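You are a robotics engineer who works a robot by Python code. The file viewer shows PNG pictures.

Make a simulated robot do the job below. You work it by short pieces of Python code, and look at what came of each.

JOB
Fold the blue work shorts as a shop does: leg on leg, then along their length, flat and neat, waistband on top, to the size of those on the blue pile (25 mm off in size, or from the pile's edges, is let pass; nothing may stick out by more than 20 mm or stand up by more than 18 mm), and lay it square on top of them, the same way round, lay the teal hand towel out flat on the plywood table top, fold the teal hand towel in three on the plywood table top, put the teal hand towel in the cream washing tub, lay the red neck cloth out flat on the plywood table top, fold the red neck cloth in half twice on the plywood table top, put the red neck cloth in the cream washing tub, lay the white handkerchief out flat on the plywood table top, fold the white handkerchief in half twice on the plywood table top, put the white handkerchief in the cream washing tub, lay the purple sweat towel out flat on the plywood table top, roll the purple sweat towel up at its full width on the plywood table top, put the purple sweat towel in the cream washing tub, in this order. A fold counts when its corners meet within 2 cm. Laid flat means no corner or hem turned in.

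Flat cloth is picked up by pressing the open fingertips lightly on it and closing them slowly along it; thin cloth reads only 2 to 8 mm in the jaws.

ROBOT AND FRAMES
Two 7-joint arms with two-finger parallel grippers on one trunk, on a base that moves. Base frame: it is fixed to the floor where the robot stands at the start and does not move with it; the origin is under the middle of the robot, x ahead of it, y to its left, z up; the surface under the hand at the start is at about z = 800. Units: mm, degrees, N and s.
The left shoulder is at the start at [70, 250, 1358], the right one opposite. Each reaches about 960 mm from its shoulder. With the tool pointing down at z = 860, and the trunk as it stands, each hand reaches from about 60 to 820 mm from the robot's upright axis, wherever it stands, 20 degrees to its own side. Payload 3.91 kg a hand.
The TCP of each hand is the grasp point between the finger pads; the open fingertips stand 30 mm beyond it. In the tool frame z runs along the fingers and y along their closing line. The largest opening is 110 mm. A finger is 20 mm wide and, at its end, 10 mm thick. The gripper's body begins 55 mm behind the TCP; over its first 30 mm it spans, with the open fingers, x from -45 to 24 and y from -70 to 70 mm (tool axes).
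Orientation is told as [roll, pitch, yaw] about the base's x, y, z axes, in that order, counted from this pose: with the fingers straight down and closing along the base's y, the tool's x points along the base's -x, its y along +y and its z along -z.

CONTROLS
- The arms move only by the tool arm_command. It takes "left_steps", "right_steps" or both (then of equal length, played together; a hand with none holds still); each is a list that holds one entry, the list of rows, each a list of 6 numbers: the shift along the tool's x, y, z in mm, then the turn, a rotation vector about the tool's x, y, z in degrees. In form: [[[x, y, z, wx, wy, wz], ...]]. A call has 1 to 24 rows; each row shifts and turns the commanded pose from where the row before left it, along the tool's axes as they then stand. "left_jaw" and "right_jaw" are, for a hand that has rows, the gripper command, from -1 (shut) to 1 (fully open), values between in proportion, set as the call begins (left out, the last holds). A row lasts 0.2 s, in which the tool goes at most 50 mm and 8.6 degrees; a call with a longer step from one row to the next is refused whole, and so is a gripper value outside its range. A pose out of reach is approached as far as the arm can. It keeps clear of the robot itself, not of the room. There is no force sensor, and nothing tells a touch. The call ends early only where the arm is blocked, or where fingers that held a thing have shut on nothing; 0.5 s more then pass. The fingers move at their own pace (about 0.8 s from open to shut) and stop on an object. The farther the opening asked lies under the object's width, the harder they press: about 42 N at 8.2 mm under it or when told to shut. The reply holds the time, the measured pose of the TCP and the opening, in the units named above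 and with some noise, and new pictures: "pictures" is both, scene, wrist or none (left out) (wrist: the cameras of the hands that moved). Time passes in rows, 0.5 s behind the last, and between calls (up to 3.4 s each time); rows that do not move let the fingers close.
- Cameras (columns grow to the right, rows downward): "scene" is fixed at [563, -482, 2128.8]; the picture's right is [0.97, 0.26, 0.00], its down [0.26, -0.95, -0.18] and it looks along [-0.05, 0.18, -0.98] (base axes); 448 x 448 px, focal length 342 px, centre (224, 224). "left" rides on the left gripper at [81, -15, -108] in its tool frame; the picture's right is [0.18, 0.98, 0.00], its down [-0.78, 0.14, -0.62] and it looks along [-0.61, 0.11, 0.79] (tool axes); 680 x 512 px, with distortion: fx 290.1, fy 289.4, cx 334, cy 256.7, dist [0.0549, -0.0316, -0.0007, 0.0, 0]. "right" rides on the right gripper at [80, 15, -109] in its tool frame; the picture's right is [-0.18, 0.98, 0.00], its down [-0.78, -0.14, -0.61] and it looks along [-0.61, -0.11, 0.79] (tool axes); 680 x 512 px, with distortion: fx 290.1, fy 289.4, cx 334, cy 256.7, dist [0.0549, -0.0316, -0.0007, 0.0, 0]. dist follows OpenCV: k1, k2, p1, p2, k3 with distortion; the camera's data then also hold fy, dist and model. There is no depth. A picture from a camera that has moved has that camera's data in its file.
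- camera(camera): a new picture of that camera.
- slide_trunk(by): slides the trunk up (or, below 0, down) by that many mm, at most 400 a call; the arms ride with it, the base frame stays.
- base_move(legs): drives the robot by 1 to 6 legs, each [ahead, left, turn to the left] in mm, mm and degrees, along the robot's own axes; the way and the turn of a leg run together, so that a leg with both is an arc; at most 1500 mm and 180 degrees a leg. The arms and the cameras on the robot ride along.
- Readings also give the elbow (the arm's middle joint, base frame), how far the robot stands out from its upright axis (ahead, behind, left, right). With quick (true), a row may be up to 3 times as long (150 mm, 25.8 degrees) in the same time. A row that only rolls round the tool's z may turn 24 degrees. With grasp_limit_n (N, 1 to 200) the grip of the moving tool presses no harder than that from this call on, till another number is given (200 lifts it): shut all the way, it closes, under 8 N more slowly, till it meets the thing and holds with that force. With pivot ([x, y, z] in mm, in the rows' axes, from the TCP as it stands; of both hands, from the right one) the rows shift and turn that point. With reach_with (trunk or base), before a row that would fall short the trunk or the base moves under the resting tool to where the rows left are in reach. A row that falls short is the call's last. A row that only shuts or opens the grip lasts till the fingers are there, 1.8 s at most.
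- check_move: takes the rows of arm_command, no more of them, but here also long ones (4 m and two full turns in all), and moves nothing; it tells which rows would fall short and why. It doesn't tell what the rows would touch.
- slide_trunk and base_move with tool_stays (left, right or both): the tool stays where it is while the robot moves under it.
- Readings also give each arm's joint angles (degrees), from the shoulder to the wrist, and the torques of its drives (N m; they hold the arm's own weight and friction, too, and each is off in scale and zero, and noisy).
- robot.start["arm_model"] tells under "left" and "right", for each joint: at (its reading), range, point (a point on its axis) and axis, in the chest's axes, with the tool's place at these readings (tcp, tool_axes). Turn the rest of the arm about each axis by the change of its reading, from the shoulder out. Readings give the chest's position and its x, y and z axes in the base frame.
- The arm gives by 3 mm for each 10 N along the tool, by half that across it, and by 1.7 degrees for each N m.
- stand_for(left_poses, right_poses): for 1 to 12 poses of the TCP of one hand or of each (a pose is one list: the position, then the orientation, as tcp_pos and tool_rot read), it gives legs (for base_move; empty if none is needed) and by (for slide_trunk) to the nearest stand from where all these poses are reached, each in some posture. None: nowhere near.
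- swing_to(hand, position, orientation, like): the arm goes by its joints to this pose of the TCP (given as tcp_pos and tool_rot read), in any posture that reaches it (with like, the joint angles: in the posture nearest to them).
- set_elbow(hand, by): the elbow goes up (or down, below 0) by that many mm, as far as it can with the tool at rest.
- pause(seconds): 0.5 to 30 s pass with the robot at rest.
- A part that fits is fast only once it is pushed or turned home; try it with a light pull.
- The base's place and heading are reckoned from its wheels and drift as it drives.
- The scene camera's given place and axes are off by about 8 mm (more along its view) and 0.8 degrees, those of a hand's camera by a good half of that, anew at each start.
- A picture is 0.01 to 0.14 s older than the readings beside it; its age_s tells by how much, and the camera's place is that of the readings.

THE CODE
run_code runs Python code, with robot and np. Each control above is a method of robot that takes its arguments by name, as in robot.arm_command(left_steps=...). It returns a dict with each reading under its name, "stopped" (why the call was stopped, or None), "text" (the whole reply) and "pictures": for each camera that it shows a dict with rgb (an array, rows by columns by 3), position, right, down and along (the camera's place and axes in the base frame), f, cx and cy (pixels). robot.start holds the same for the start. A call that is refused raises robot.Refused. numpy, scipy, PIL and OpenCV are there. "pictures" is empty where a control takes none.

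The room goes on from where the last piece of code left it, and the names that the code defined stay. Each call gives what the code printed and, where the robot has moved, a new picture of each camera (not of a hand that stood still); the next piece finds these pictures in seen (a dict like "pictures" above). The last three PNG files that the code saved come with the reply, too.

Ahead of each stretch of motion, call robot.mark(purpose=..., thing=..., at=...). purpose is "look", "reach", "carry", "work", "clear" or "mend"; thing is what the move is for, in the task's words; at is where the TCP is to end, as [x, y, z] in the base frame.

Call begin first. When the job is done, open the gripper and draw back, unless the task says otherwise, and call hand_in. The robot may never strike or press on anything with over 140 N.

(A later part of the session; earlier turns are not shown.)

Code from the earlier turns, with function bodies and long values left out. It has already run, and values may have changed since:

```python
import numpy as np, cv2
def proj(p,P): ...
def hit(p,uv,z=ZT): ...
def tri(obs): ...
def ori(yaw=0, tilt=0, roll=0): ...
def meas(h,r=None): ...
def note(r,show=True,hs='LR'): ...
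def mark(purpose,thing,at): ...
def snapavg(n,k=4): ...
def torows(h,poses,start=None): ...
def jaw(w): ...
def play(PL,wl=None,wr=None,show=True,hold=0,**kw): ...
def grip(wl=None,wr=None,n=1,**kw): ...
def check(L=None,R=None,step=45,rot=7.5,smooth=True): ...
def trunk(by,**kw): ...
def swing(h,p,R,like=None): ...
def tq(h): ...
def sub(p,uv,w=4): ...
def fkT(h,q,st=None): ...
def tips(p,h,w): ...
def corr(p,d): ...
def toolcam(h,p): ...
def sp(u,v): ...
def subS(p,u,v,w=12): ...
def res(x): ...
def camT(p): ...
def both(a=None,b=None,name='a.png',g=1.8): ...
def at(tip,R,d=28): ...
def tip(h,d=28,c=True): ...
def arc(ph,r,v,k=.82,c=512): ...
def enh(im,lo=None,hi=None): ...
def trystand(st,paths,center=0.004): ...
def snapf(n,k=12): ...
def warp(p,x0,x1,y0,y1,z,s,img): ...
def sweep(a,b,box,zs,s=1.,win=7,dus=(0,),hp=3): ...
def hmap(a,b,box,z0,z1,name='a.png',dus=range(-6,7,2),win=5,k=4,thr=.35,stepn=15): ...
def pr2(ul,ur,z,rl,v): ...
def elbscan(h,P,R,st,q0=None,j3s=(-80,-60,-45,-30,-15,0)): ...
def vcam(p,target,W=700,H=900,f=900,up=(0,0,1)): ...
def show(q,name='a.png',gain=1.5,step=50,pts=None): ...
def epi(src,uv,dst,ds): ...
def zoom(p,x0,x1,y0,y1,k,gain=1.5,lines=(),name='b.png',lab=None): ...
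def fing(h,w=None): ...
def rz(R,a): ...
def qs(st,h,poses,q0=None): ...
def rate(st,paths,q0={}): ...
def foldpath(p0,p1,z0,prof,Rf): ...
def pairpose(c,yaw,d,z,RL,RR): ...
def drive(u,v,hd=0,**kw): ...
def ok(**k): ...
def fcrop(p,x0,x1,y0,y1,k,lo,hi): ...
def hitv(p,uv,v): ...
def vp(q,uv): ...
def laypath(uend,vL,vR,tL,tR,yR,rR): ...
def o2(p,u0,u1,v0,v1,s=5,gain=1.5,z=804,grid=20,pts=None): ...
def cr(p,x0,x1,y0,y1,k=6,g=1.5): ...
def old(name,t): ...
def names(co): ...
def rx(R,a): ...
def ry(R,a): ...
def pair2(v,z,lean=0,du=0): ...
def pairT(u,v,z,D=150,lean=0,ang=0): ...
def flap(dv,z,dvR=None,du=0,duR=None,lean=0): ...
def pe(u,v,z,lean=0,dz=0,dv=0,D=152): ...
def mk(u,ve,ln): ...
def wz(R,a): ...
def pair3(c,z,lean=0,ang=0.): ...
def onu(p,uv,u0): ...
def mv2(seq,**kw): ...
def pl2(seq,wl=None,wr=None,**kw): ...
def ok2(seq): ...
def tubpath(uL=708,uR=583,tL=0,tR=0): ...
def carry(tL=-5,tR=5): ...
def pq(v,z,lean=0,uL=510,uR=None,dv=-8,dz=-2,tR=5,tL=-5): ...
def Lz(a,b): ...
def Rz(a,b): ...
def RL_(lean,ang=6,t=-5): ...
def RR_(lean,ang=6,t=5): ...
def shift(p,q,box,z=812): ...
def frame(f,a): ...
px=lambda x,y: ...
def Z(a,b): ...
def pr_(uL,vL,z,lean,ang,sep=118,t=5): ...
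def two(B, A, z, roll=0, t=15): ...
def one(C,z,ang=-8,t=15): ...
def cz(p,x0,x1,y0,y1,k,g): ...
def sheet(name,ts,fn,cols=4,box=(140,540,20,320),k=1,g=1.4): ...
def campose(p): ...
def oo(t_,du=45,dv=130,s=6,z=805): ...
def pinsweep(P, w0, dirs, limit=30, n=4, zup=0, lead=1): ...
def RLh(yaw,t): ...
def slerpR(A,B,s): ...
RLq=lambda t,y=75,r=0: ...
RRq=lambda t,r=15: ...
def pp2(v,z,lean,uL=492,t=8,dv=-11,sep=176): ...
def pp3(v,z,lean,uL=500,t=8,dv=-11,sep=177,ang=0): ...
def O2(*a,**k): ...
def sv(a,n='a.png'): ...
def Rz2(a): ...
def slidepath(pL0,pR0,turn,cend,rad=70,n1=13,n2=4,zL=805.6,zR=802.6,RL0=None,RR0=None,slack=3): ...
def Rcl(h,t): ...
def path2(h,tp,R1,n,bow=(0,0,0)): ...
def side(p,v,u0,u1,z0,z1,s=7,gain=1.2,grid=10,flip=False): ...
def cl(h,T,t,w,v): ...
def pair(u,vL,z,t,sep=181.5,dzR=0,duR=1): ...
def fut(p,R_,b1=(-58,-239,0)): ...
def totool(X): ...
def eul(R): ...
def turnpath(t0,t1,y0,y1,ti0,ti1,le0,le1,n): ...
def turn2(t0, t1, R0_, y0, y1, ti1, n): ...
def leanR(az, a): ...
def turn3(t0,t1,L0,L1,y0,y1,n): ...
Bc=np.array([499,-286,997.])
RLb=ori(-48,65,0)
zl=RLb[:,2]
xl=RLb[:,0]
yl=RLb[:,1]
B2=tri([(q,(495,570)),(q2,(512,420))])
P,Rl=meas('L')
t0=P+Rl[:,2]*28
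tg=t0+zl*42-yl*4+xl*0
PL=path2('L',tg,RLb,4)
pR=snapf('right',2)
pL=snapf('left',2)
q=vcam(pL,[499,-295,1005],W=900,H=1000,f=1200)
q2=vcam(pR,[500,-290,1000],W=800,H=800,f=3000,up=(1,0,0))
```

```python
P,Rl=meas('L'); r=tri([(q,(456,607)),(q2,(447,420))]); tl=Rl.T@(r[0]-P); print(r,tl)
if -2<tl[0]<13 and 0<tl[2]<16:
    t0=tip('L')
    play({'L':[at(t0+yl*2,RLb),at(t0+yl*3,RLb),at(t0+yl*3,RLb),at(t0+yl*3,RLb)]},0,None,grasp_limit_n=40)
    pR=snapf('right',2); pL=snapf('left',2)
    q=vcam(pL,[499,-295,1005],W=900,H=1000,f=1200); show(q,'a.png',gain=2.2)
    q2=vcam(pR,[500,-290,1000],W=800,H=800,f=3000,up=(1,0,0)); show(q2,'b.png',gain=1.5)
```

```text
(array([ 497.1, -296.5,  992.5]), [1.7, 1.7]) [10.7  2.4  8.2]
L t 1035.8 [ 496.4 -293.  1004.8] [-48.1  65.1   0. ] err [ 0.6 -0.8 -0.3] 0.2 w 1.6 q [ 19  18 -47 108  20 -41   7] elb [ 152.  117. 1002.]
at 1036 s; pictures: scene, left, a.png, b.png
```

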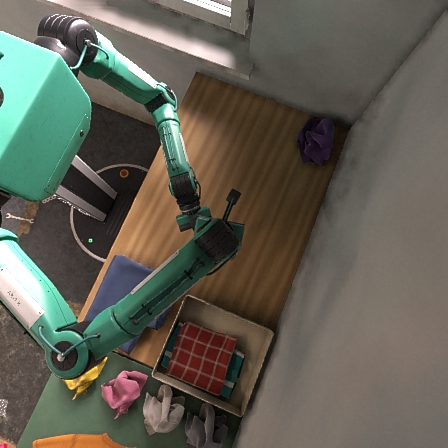

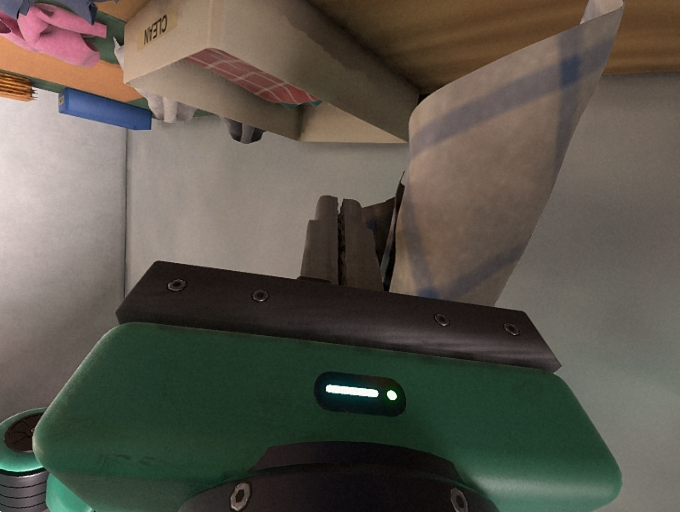

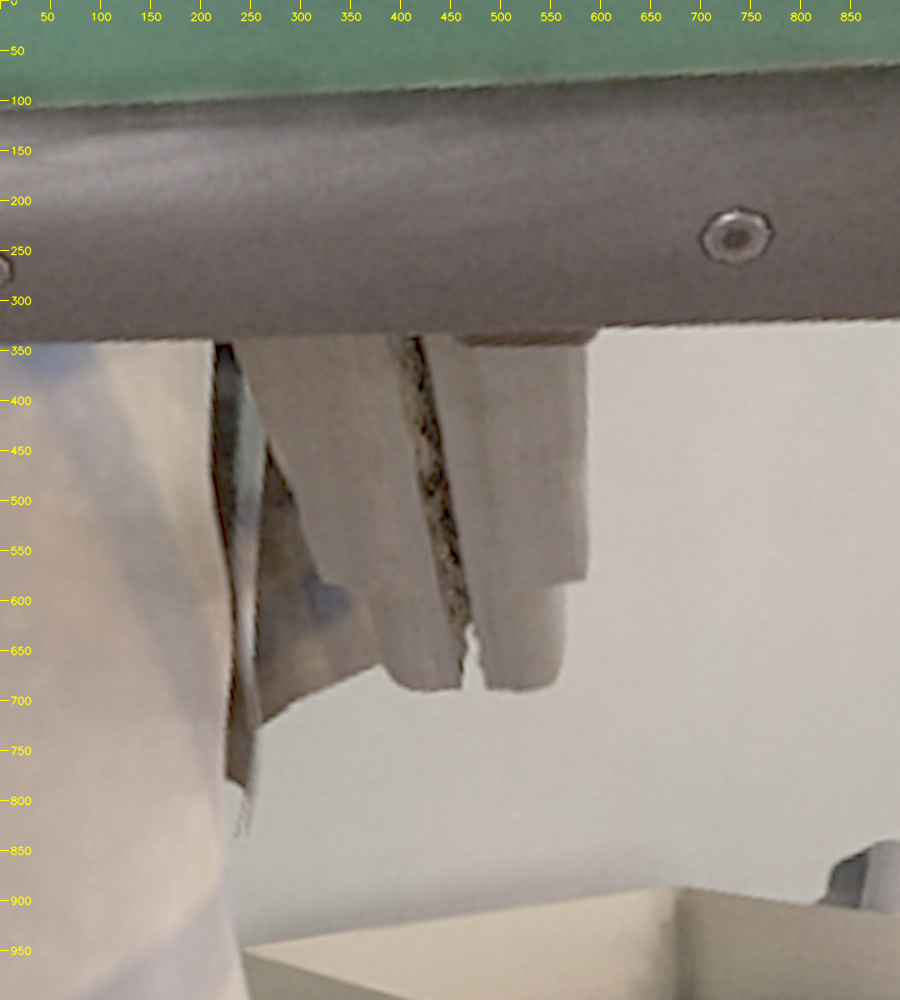

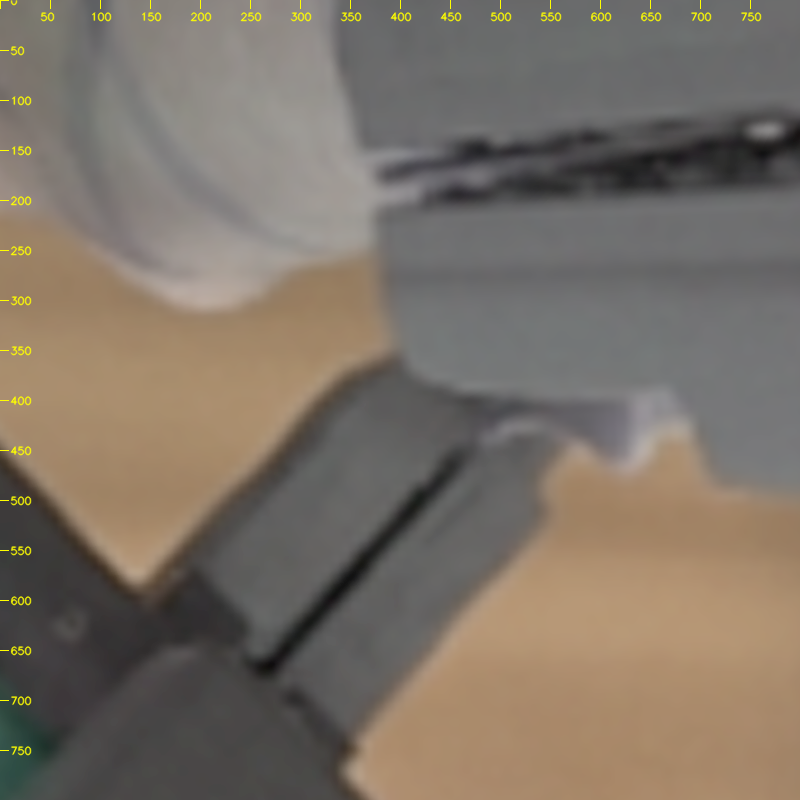

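```python
mark('work','white handkerchief',[520,-95,1160])
n=14
Rr5=leanR(100,35)@ori(-80,0,0)
RL5=ori(-85,20,0)
PR=path2('R',[560,-335,1200],Rr5,n)
PL=path2('L',[525,-95,1160],RL5,n,bow=(-70,-10,0))
print([round(np.linalg.norm(a[0]+a[1][:,2]*28-b[0]-b[1][:,2]*28)) for a,b in zip(PL,PR)])
if ok(L=PL,R=PR):
    play({'L':PL,'R':PR}); note(robot.pause(seconds=1),False)
pR=snapf('right',4); pL=snapf('left',4); pS=snapf('scene',4)
sv(cr(pL,140,540,0,300,3,1.3),'a.png');sv(cr(pR,140,540,0,300,3,1.3),'b.png');sv(cr(pS,170,290,140,280,7,1.3),'c.png')
```

```text
[251, 240, 230, 219, 210, 204, 199, 198, 200, 205, 214, 225, 236, 246]
8 rows: every row is in reach
L t 1039.5 [ 524.1  -86.8 1187. ] [-85.3  19.8   0.1] err [-0.  -1.4  0.7] 0.3 w 1.6 q [ 60  38 -48 105  81 -98 -28] elb [ 304.  242. 1213.]
R t 1039.5 [ 562.3 -352.1 1222.7] [-79.8 -35.3   0.1] err [-0.5 -1.3 -0.2] 0.4 w 1.6 q [ 80  38 -73  91 109 -78 130] elb [ 328. -727. 1313.]
at 1042 s; pictures: scene, right, left, a.png, b.png, c.png
```

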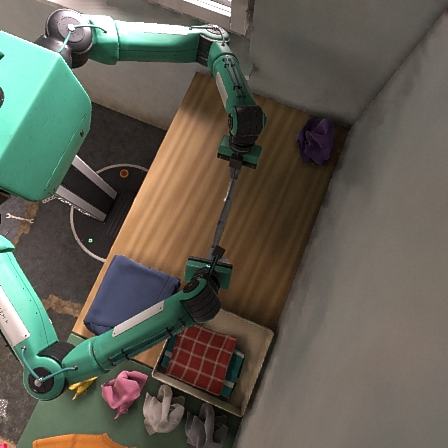

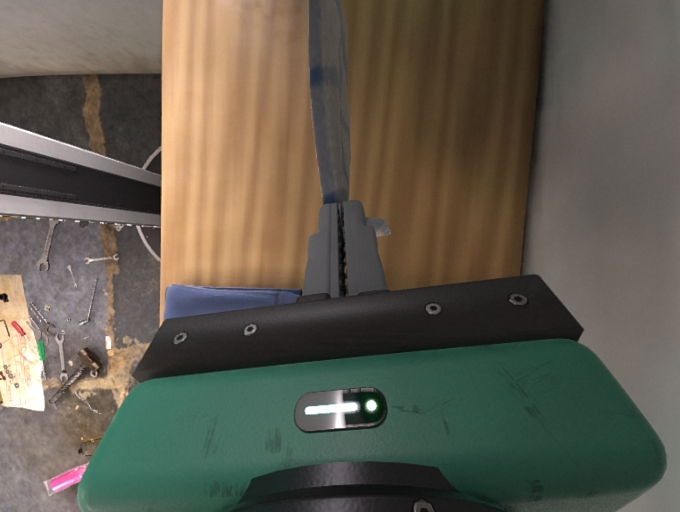

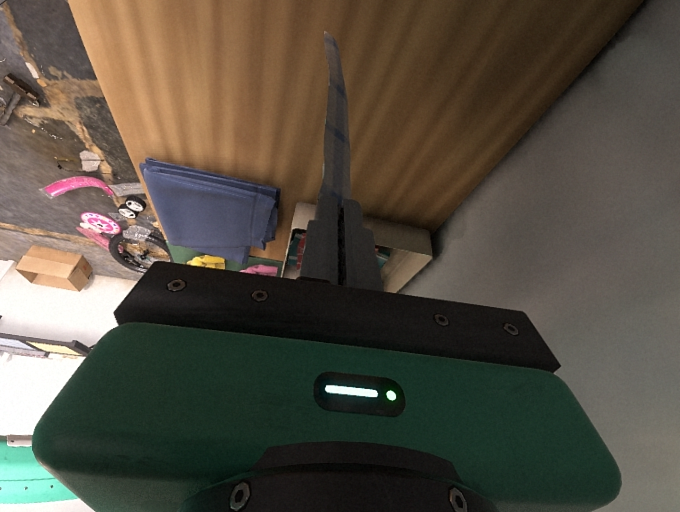

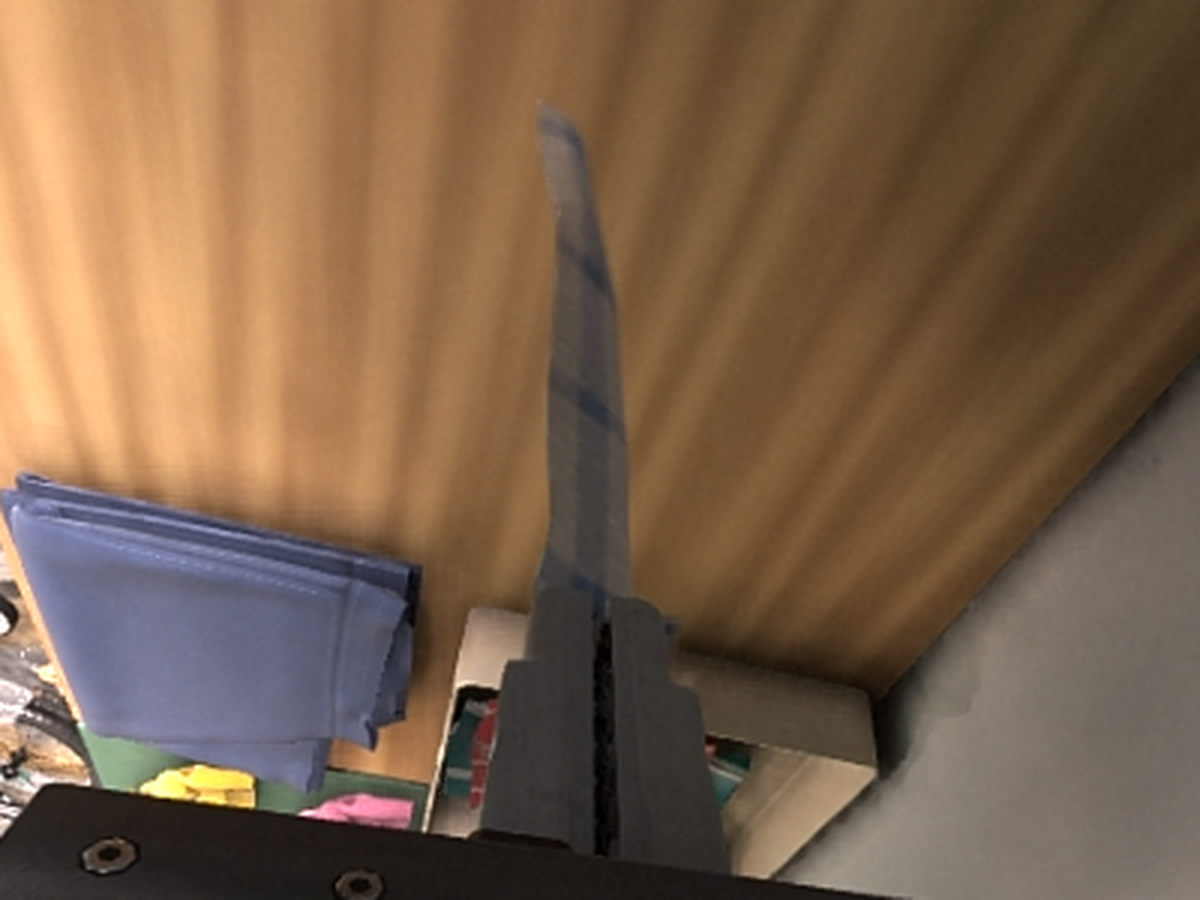

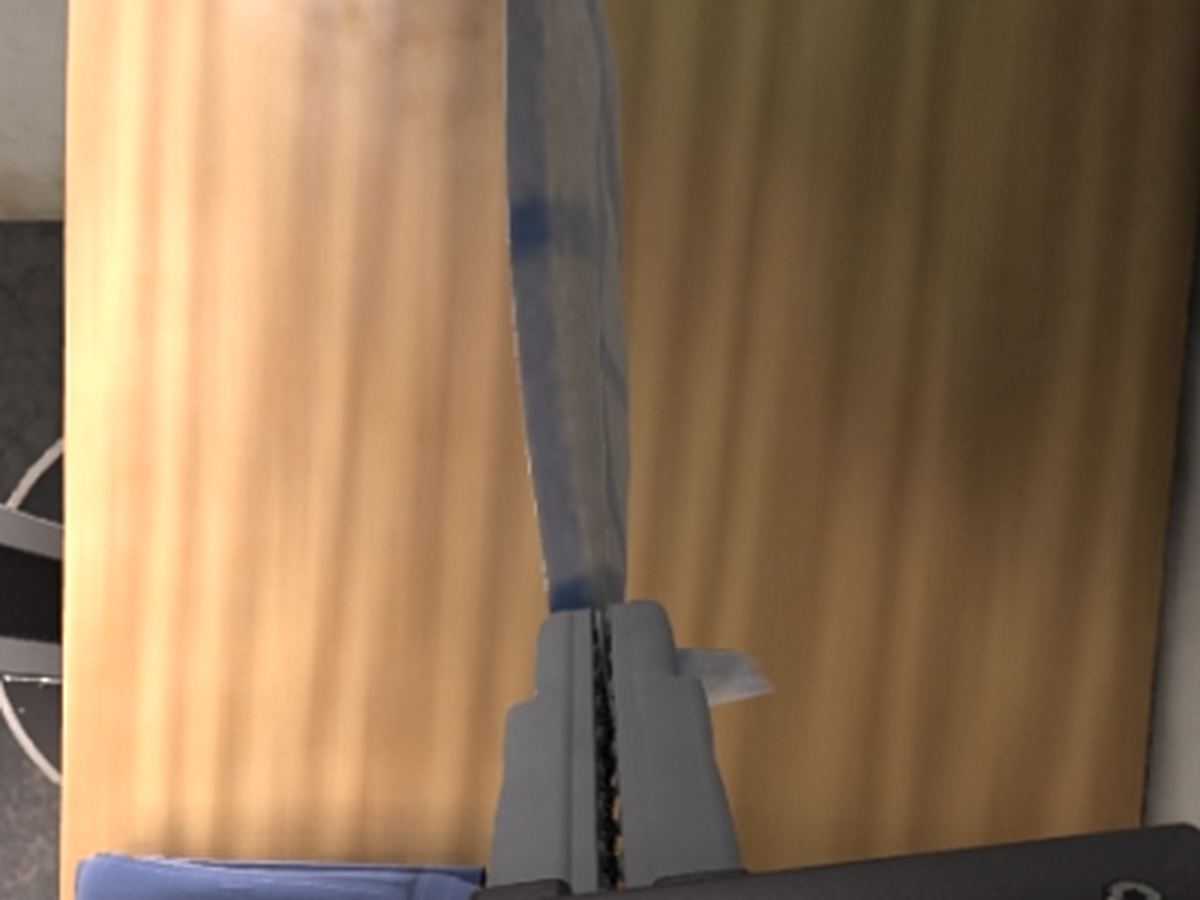

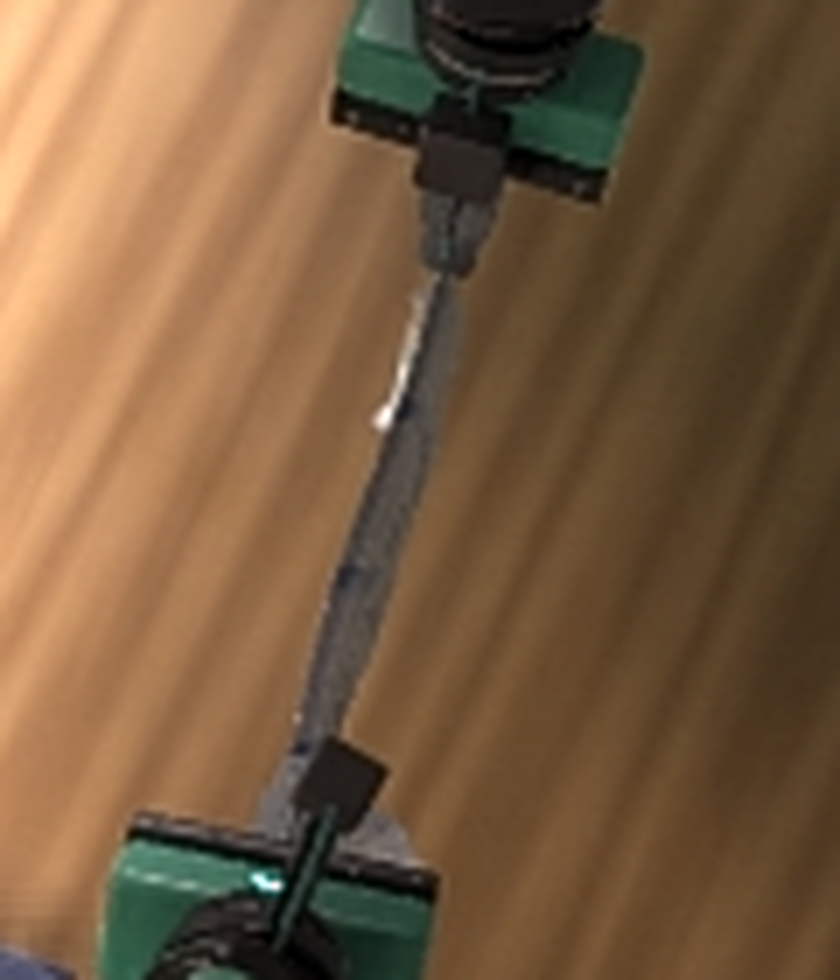

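```python
def lowest(pose):
    P,Rm=pose
    pts=[[x,y,z] for x in(-45,24) for y in(-70,70) for z in(-55,-85)]+[[x,y,-120] for x in(-45,40) for y in(-72,72)]
    return min((P+Rm@np.array(p))[2] for p in pts)
def laypose(u,z,lean,vL=-72,sep=250,tR=48,tL=0,dzR=0):
    RLx=ry(ori(-90,tL,0),-lean); RRx=ry(ori(-90,-tR,0),-lean*0.9)
    return at([u,vL,z],RLx),at([u,vL-sep,z+dzR],RRx)
a,b=laypose(700,1125,0)
PL0=path2('L',[700,-72,1125],a[1],10); PR0=path2('R',[700,-322,1125],b[1],10)
print([round(np.linalg.norm(x[0]+x[1][:,2]*28-y[0]-y[1][:,2]*28)) for x,y in zip(PL0,PR0)])
print(ok(L=PL0,R=PR0))
for lean in (35,42,48):
    a,b=laypose(330,818,lean); print(lean,lowest(a),lowest(b))
print(tip('L'),tip('R'),tip('L',c=False),tip('R',c=False))
# length of the hanging cloth
print(proj(pL,tip('L')+[0,0,-280]))
```

```text
[246, 246, 246, 246, 246, 247, 248, 249, 249, 250]
5 rows: every row is in reach
True
35 845.8392691314131 800.2653130988106
42 832.8418780695037 792.5560267610709
48 821.5177025443676 786.1892289655258
[ 525.  -95. 1160.] [ 560. -335. 1200.] [ 524.9  -96.  1160.7] [ 559.6 -335.7 1199.3]
[352.1  11.4]
at 1042 s; pictures: scene
```

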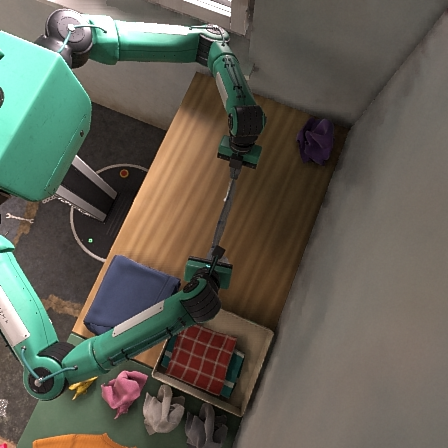

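```python
for tR in (25,32,40,48):
    print(tR,[ (ro,round(lowest(at([330,-320,822],ry(ori(-90,-tR,0),-ro))))) for ro in (15,22,30,38)])
```

```text
25 [(15, 858), (22, 848), (30, 836), (38, 823)]
32 [(15, 849), (22, 839), (30, 827), (38, 816)]
40 [(15, 837), (22, 828), (30, 817), (38, 806)]
48 [(15, 825), (22, 816), (30, 806), (38, 796)]
at 1042 s; pictures: none, as the robot has not moved
```

```python
def laypose(u,z,s,vL=-72,sep=251):
    RLx=ry(ori(-90,0,0),-45*s); RRx=ry(ori(-90,-(46-8*s),0),-30*s)
    return at([u,vL,z],RLx),at([u,vL-sep,z+3*s],RRx)
a,b=laypose(715,1115,0)
PL0=path2('L',[715,-72,1115],a[1],11); PR0=path2('R',[715,-323,1115],b[1],11)
mark('work','white handkerchief',[335,-72,817])
if ok(L=PL0,R=PR0):
    play({'L':PL0,'R':PR0}); note(robot.pause(seconds=1),False)
pR=snapf('right',2); pL=snapf('left',2); pS=snapf('scene',3)
sv(cr(pS,200,320,140,280,7,1.3),'c.png')
pts=[(708,1108,0),(693,1097,0),(672,1087,.03),(648,1078,.06),(624,1068,.1),(600,1055,.14),(578,1038,.2)]
for i in range(1,12): 
    s=i/11; pts.append((578-205*s,1038-205*s,.2+.8*s))
pts+=[(358,822,1),(345,818,1),(337,817,1)]
PL=[laypose(*p)[0] for p in pts]; PR=[laypose(*p)[1] for p in pts]
print(ok(L=PL,R=PR), min(lowest(p) for p in PL+PR))
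```

```text
5 rows: every row is in reach
L t 1044.3 [ 716.   -73.7 1142.9] [-90.1  -0.   -0.1] err [ 1.  -1.7 -0.1] 0.1 w 1.6 q [  76   18  -62   56   65 -100  -57] elb [ 392.  110. 1279.]
R t 1044.3 [ 714.9 -344.5 1133.5] [-90.  -45.9  -0.2] err [-0.1 -1.4 -1. ] 0.2 w 1.6 q [ 74  23 -70  53 113 -72 110] elb [ 370. -631. 1268.]
12 rows: every row is in reach
True 817.6492669801813
at 1047 s; pictures: scene, right, left, c.png
```

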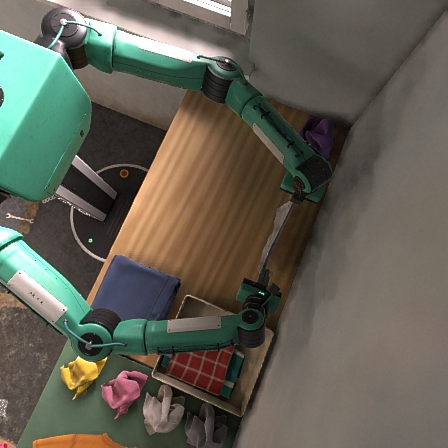

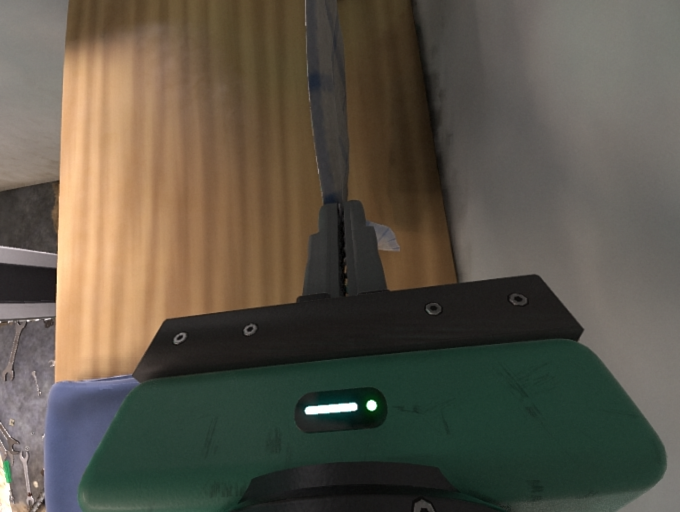

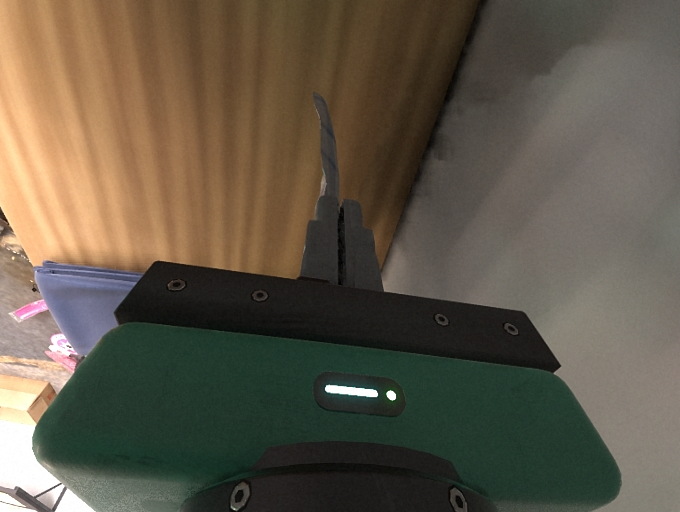

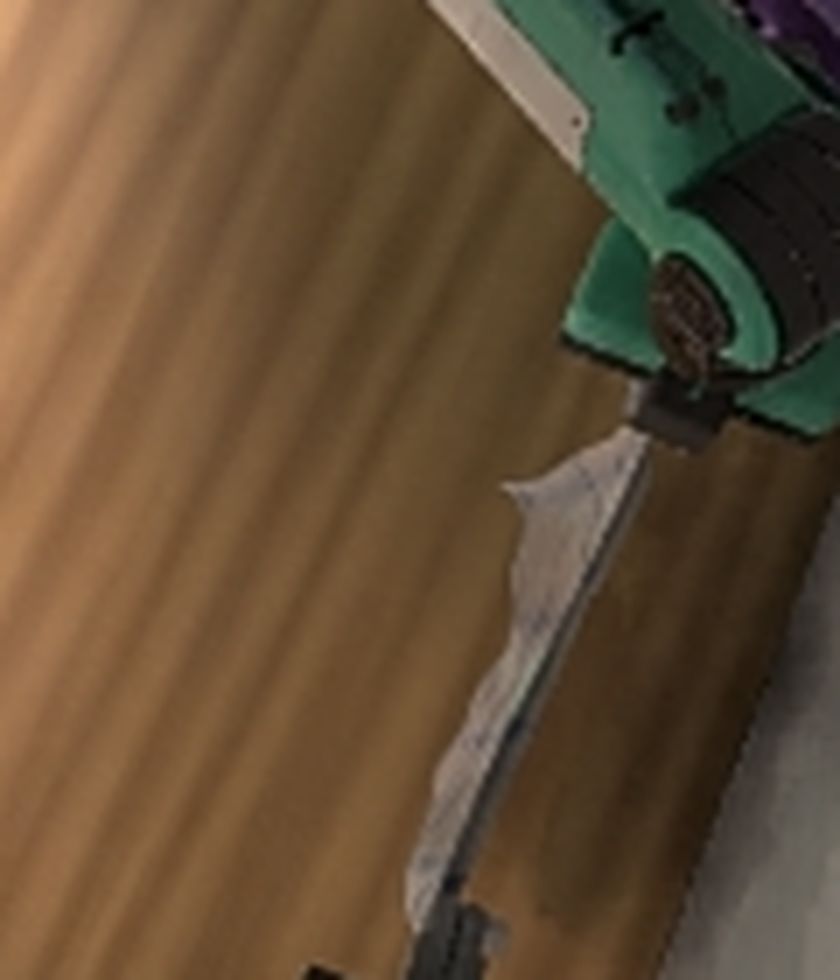

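```python
print(tri([(pL,(316,93)),(pS,(271.9,209.3))]))
for z in (820,835,850): print(hit(pL,(316,93),z),hit(pR,(400,250),z),hit(pS,(271.9,209.3),z))
sv(cr(pL,290,370,80,220,8,1.8),'a.png')
```

```text
(array([686.8, -58.9, 847.6]), [0.3, 0.3])
[686.2 -63.5 820. ] [ 776.3 -303.3  820. ] [687.9 -51.4 820. ]
[686.7 -61.1 835. ] [ 774.6 -305.5  835. ] [687.2 -55.5 835. ]
[687.2 -58.6 850. ] [ 772.9 -307.6  850. ] [686.4 -59.5 850. ]
at 1047 s; pictures: a.png
```

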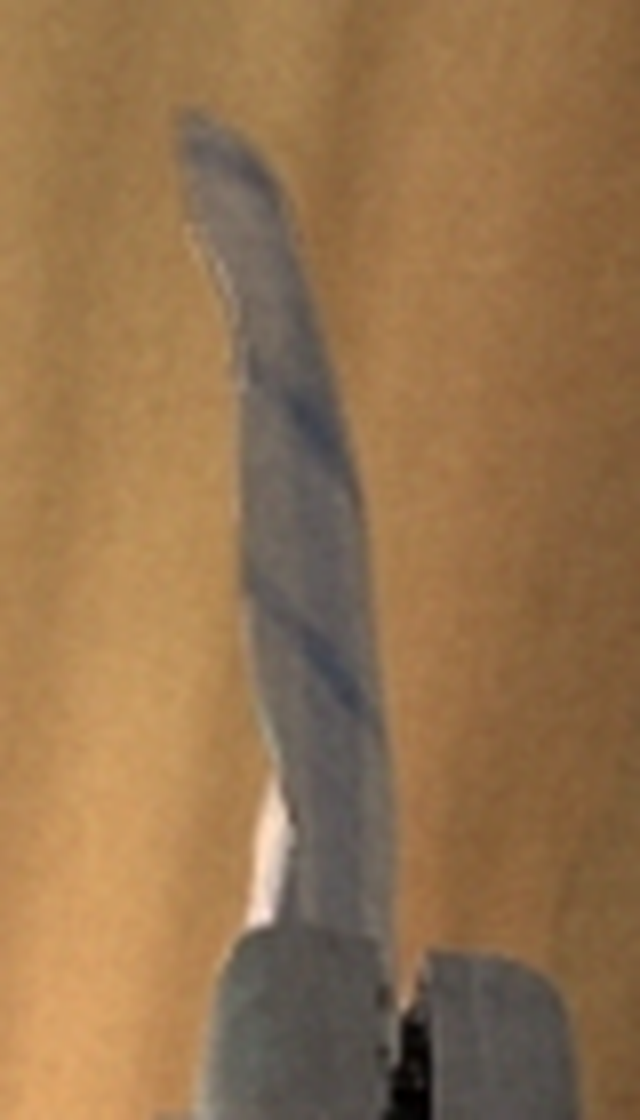

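```python
pts=[(715,1106,0),(713,1092,0),(707,1079,0),(694,1071,0),(674,1066,.02),(651,1061,.05),(628,1056,.08),(605,1050,.12),(583,1040,.16),(563,1025,.2)]
for i in range(1,11): 
    s=i/10; pts.append((563-192*s,1025-192*s,.2+.8*s))
pts+=[(356,822,1),(343,818,1),(335,817,1)]
PL=[laypose(*p)[0] for p in pts]; PR=[laypose(*p)[1] for p in pts]
if ok(L=PL,R=PR): play({'L':PL,'R':PR})
pR=snapf('right',2); pL=snapf('left',2); pS=snapf('scene',6)
sv(O2(pS,250,760,-420,30,s=2,z=804,gain=1.3,grid=50),'a.png')
```

```text
12 rows: every row is in reach
L t 1051.8 [315.3 -73.1 836.4] [-90.    0.3  44.9] err [ 0.1 -1.1 -0.4] 0.3 w 1.6 q [ 19  45 -85 118 -24 -73   4] elb [ 115.  275. 1082.]
R t 1051.8 [ 322.9 -342.2  839.7] [-90.  -38.2  29.7] err [-1.  -1.9  0.6] 0.4 w 1.6 q [ 13  46 -68 112  22 -28 148] elb [  79. -768. 1085.]
at 1052 s; pictures: scene, right, left, _o.png, a.png
```

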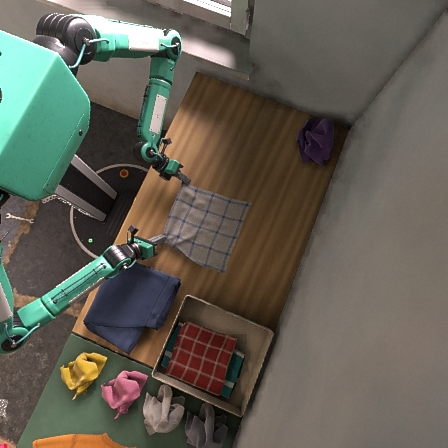

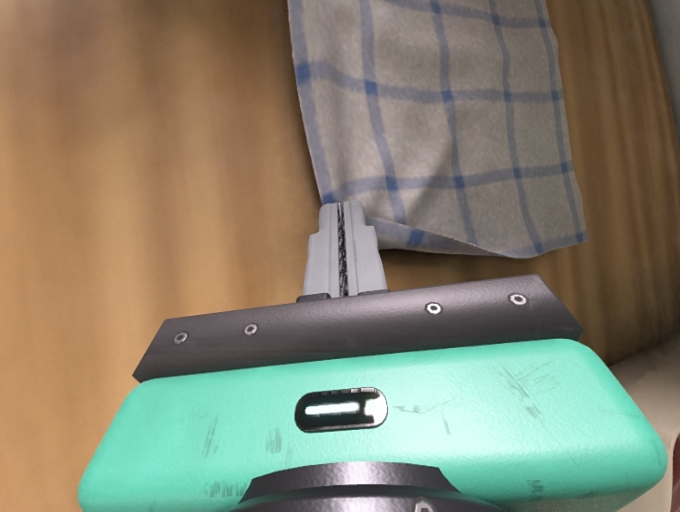

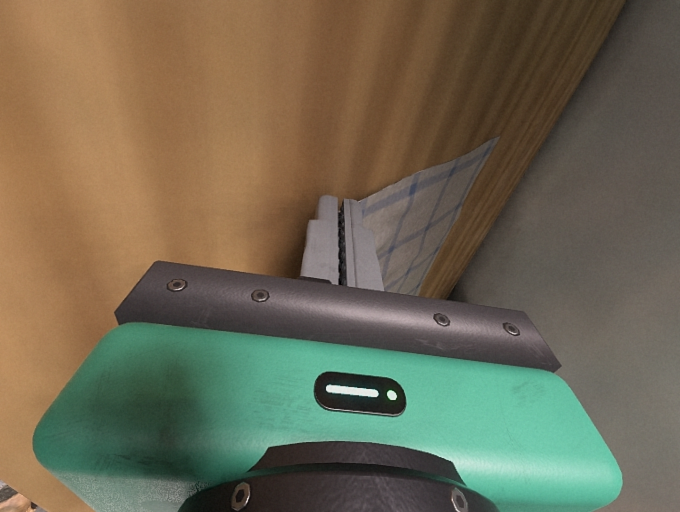

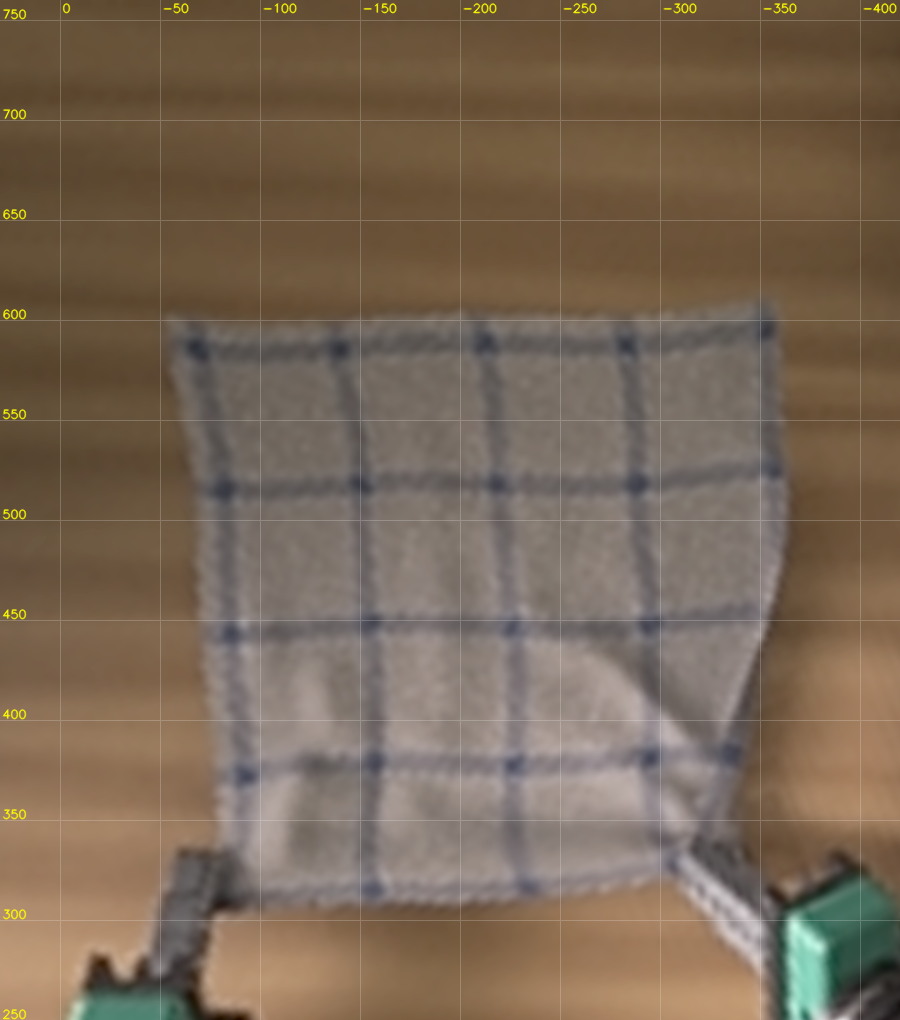

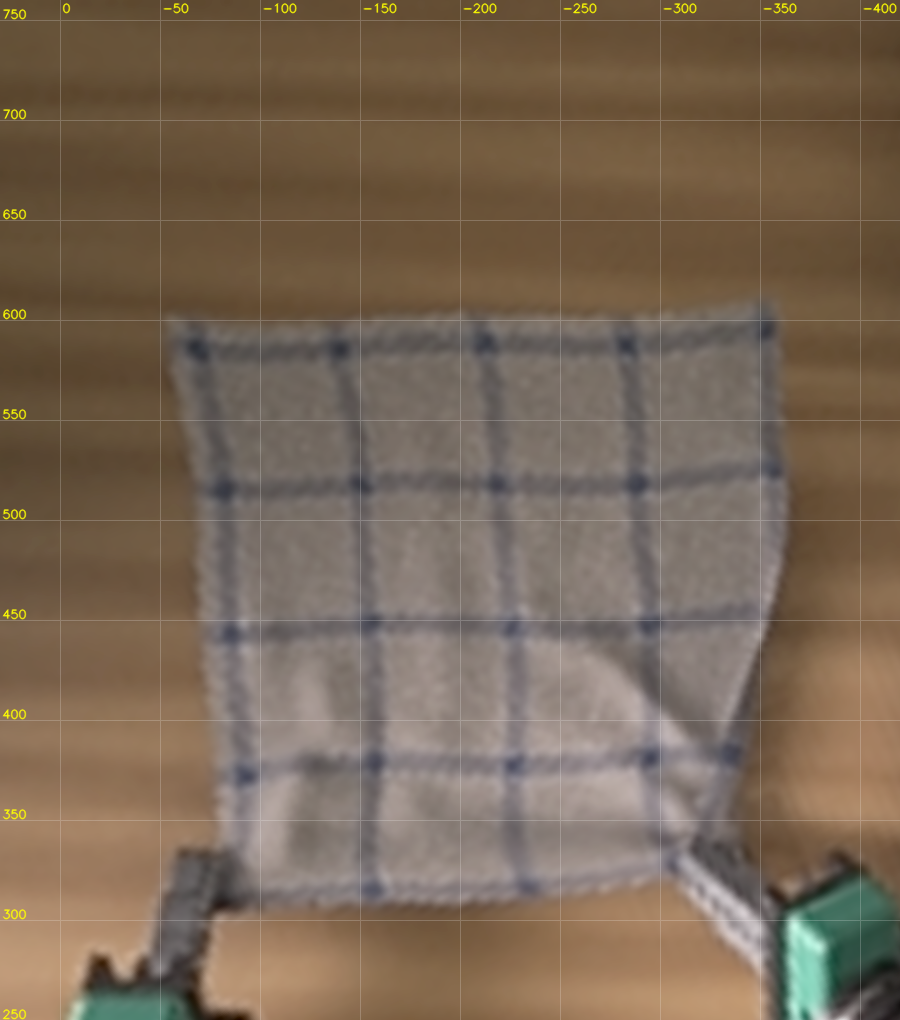

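```python
mark('clear','white handkerchief',[285,-60,900])
tL,tR=tip('L'),tip('R'); RLx,RRx=PL[-1][1],PR[-1][1]
PLr=[at(tL+[0,0,3],RLx),at(tL+[0,0,5],RLx),at(tL+[-2,0,6],RLx)]
PRr=[at(tR+[0,-2,2],RRx),at(tR+[0,-4,4],RRx),at(tR+[-1,-6,5],RRx)]
for s in (8,20,36,56,76):
    PLr.append(at(tL+[-2,0,6]+np.array([-.75,.25,.65])*s,RLx)); PRr.append(at(tR+[-1,-6,5]+np.array([-.45,-.7,.62])*s*1.1,RRx))
print(min(lowest(p) for p in PRr),PRr[-1][0])
if ok(L=PLr,R=PRr): play({'L':PLr,'R':PRr},22,22)
pR=snapf('right',2); pL=snapf('left',2); pS=snapf('scene',8)
O2(pS,250,680,-420,10,s=2.2,z=804,gain=1.3,grid=50)
```

```text
819.6492669801813 [ 285.3 -404.8  895.9]
3 rows: every row is in reach
L t 1054.7 [256.6 -53.7 891.7] [-90.2  -0.   45.1] err [ 0.4 -0.7 -0.5] 0.2 w 21.8 q [ 15  51 -87 130 -28 -80   4] elb [  88.  307. 1107.]
R t 1054.7 [ 284.6 -406.8  895.6] [-90.  -38.2  29.6] err [-0.7 -2.1 -0.3] 0.4 w 21.8 q [  9  60 -64 124  23 -26 150] elb [  45. -829. 1156.]
at 1055 s; pictures: scene, right, left, _o.png
```

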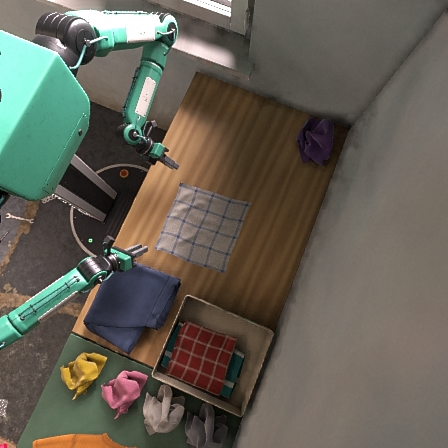

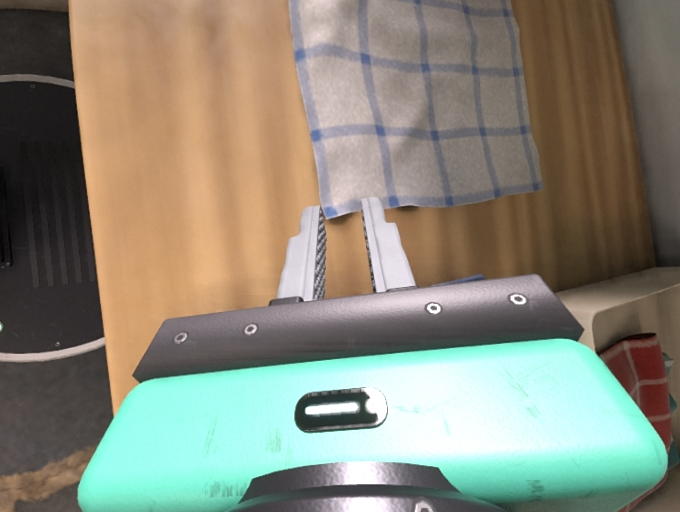

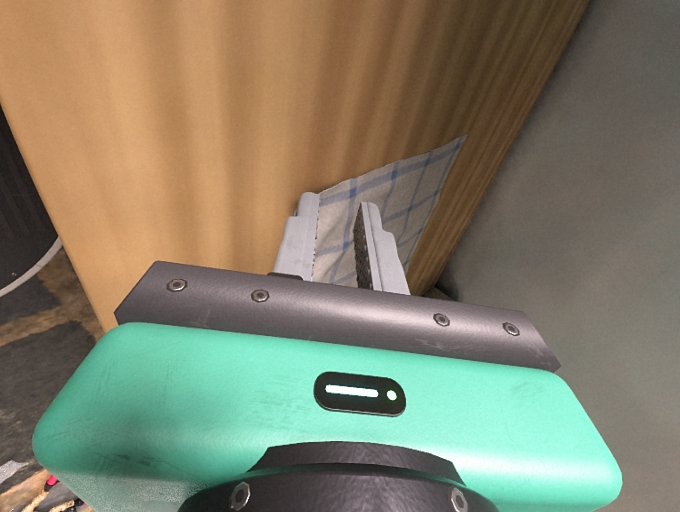

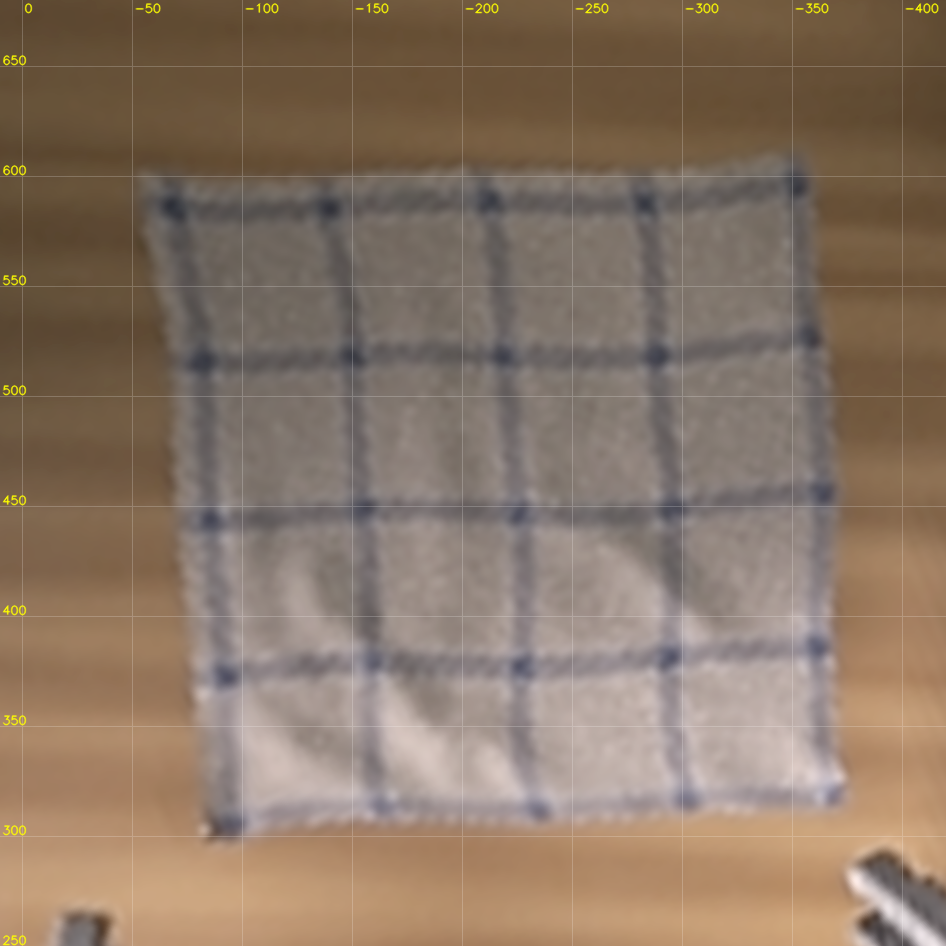

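```python
pR=snapf('right',6); pL=snapf('left',6)
sv(cr(pR,270,570,0,250,4,1.1),'a.png'); sv(cr(pL,290,490,120,300,6,1.4),'b.png')
O2(pR,270,640,-400,-30,s=2.6,z=804,gain=1.1,grid=50)
```

```text
at 1055 s; pictures: a.png, b.png, _o.png
```

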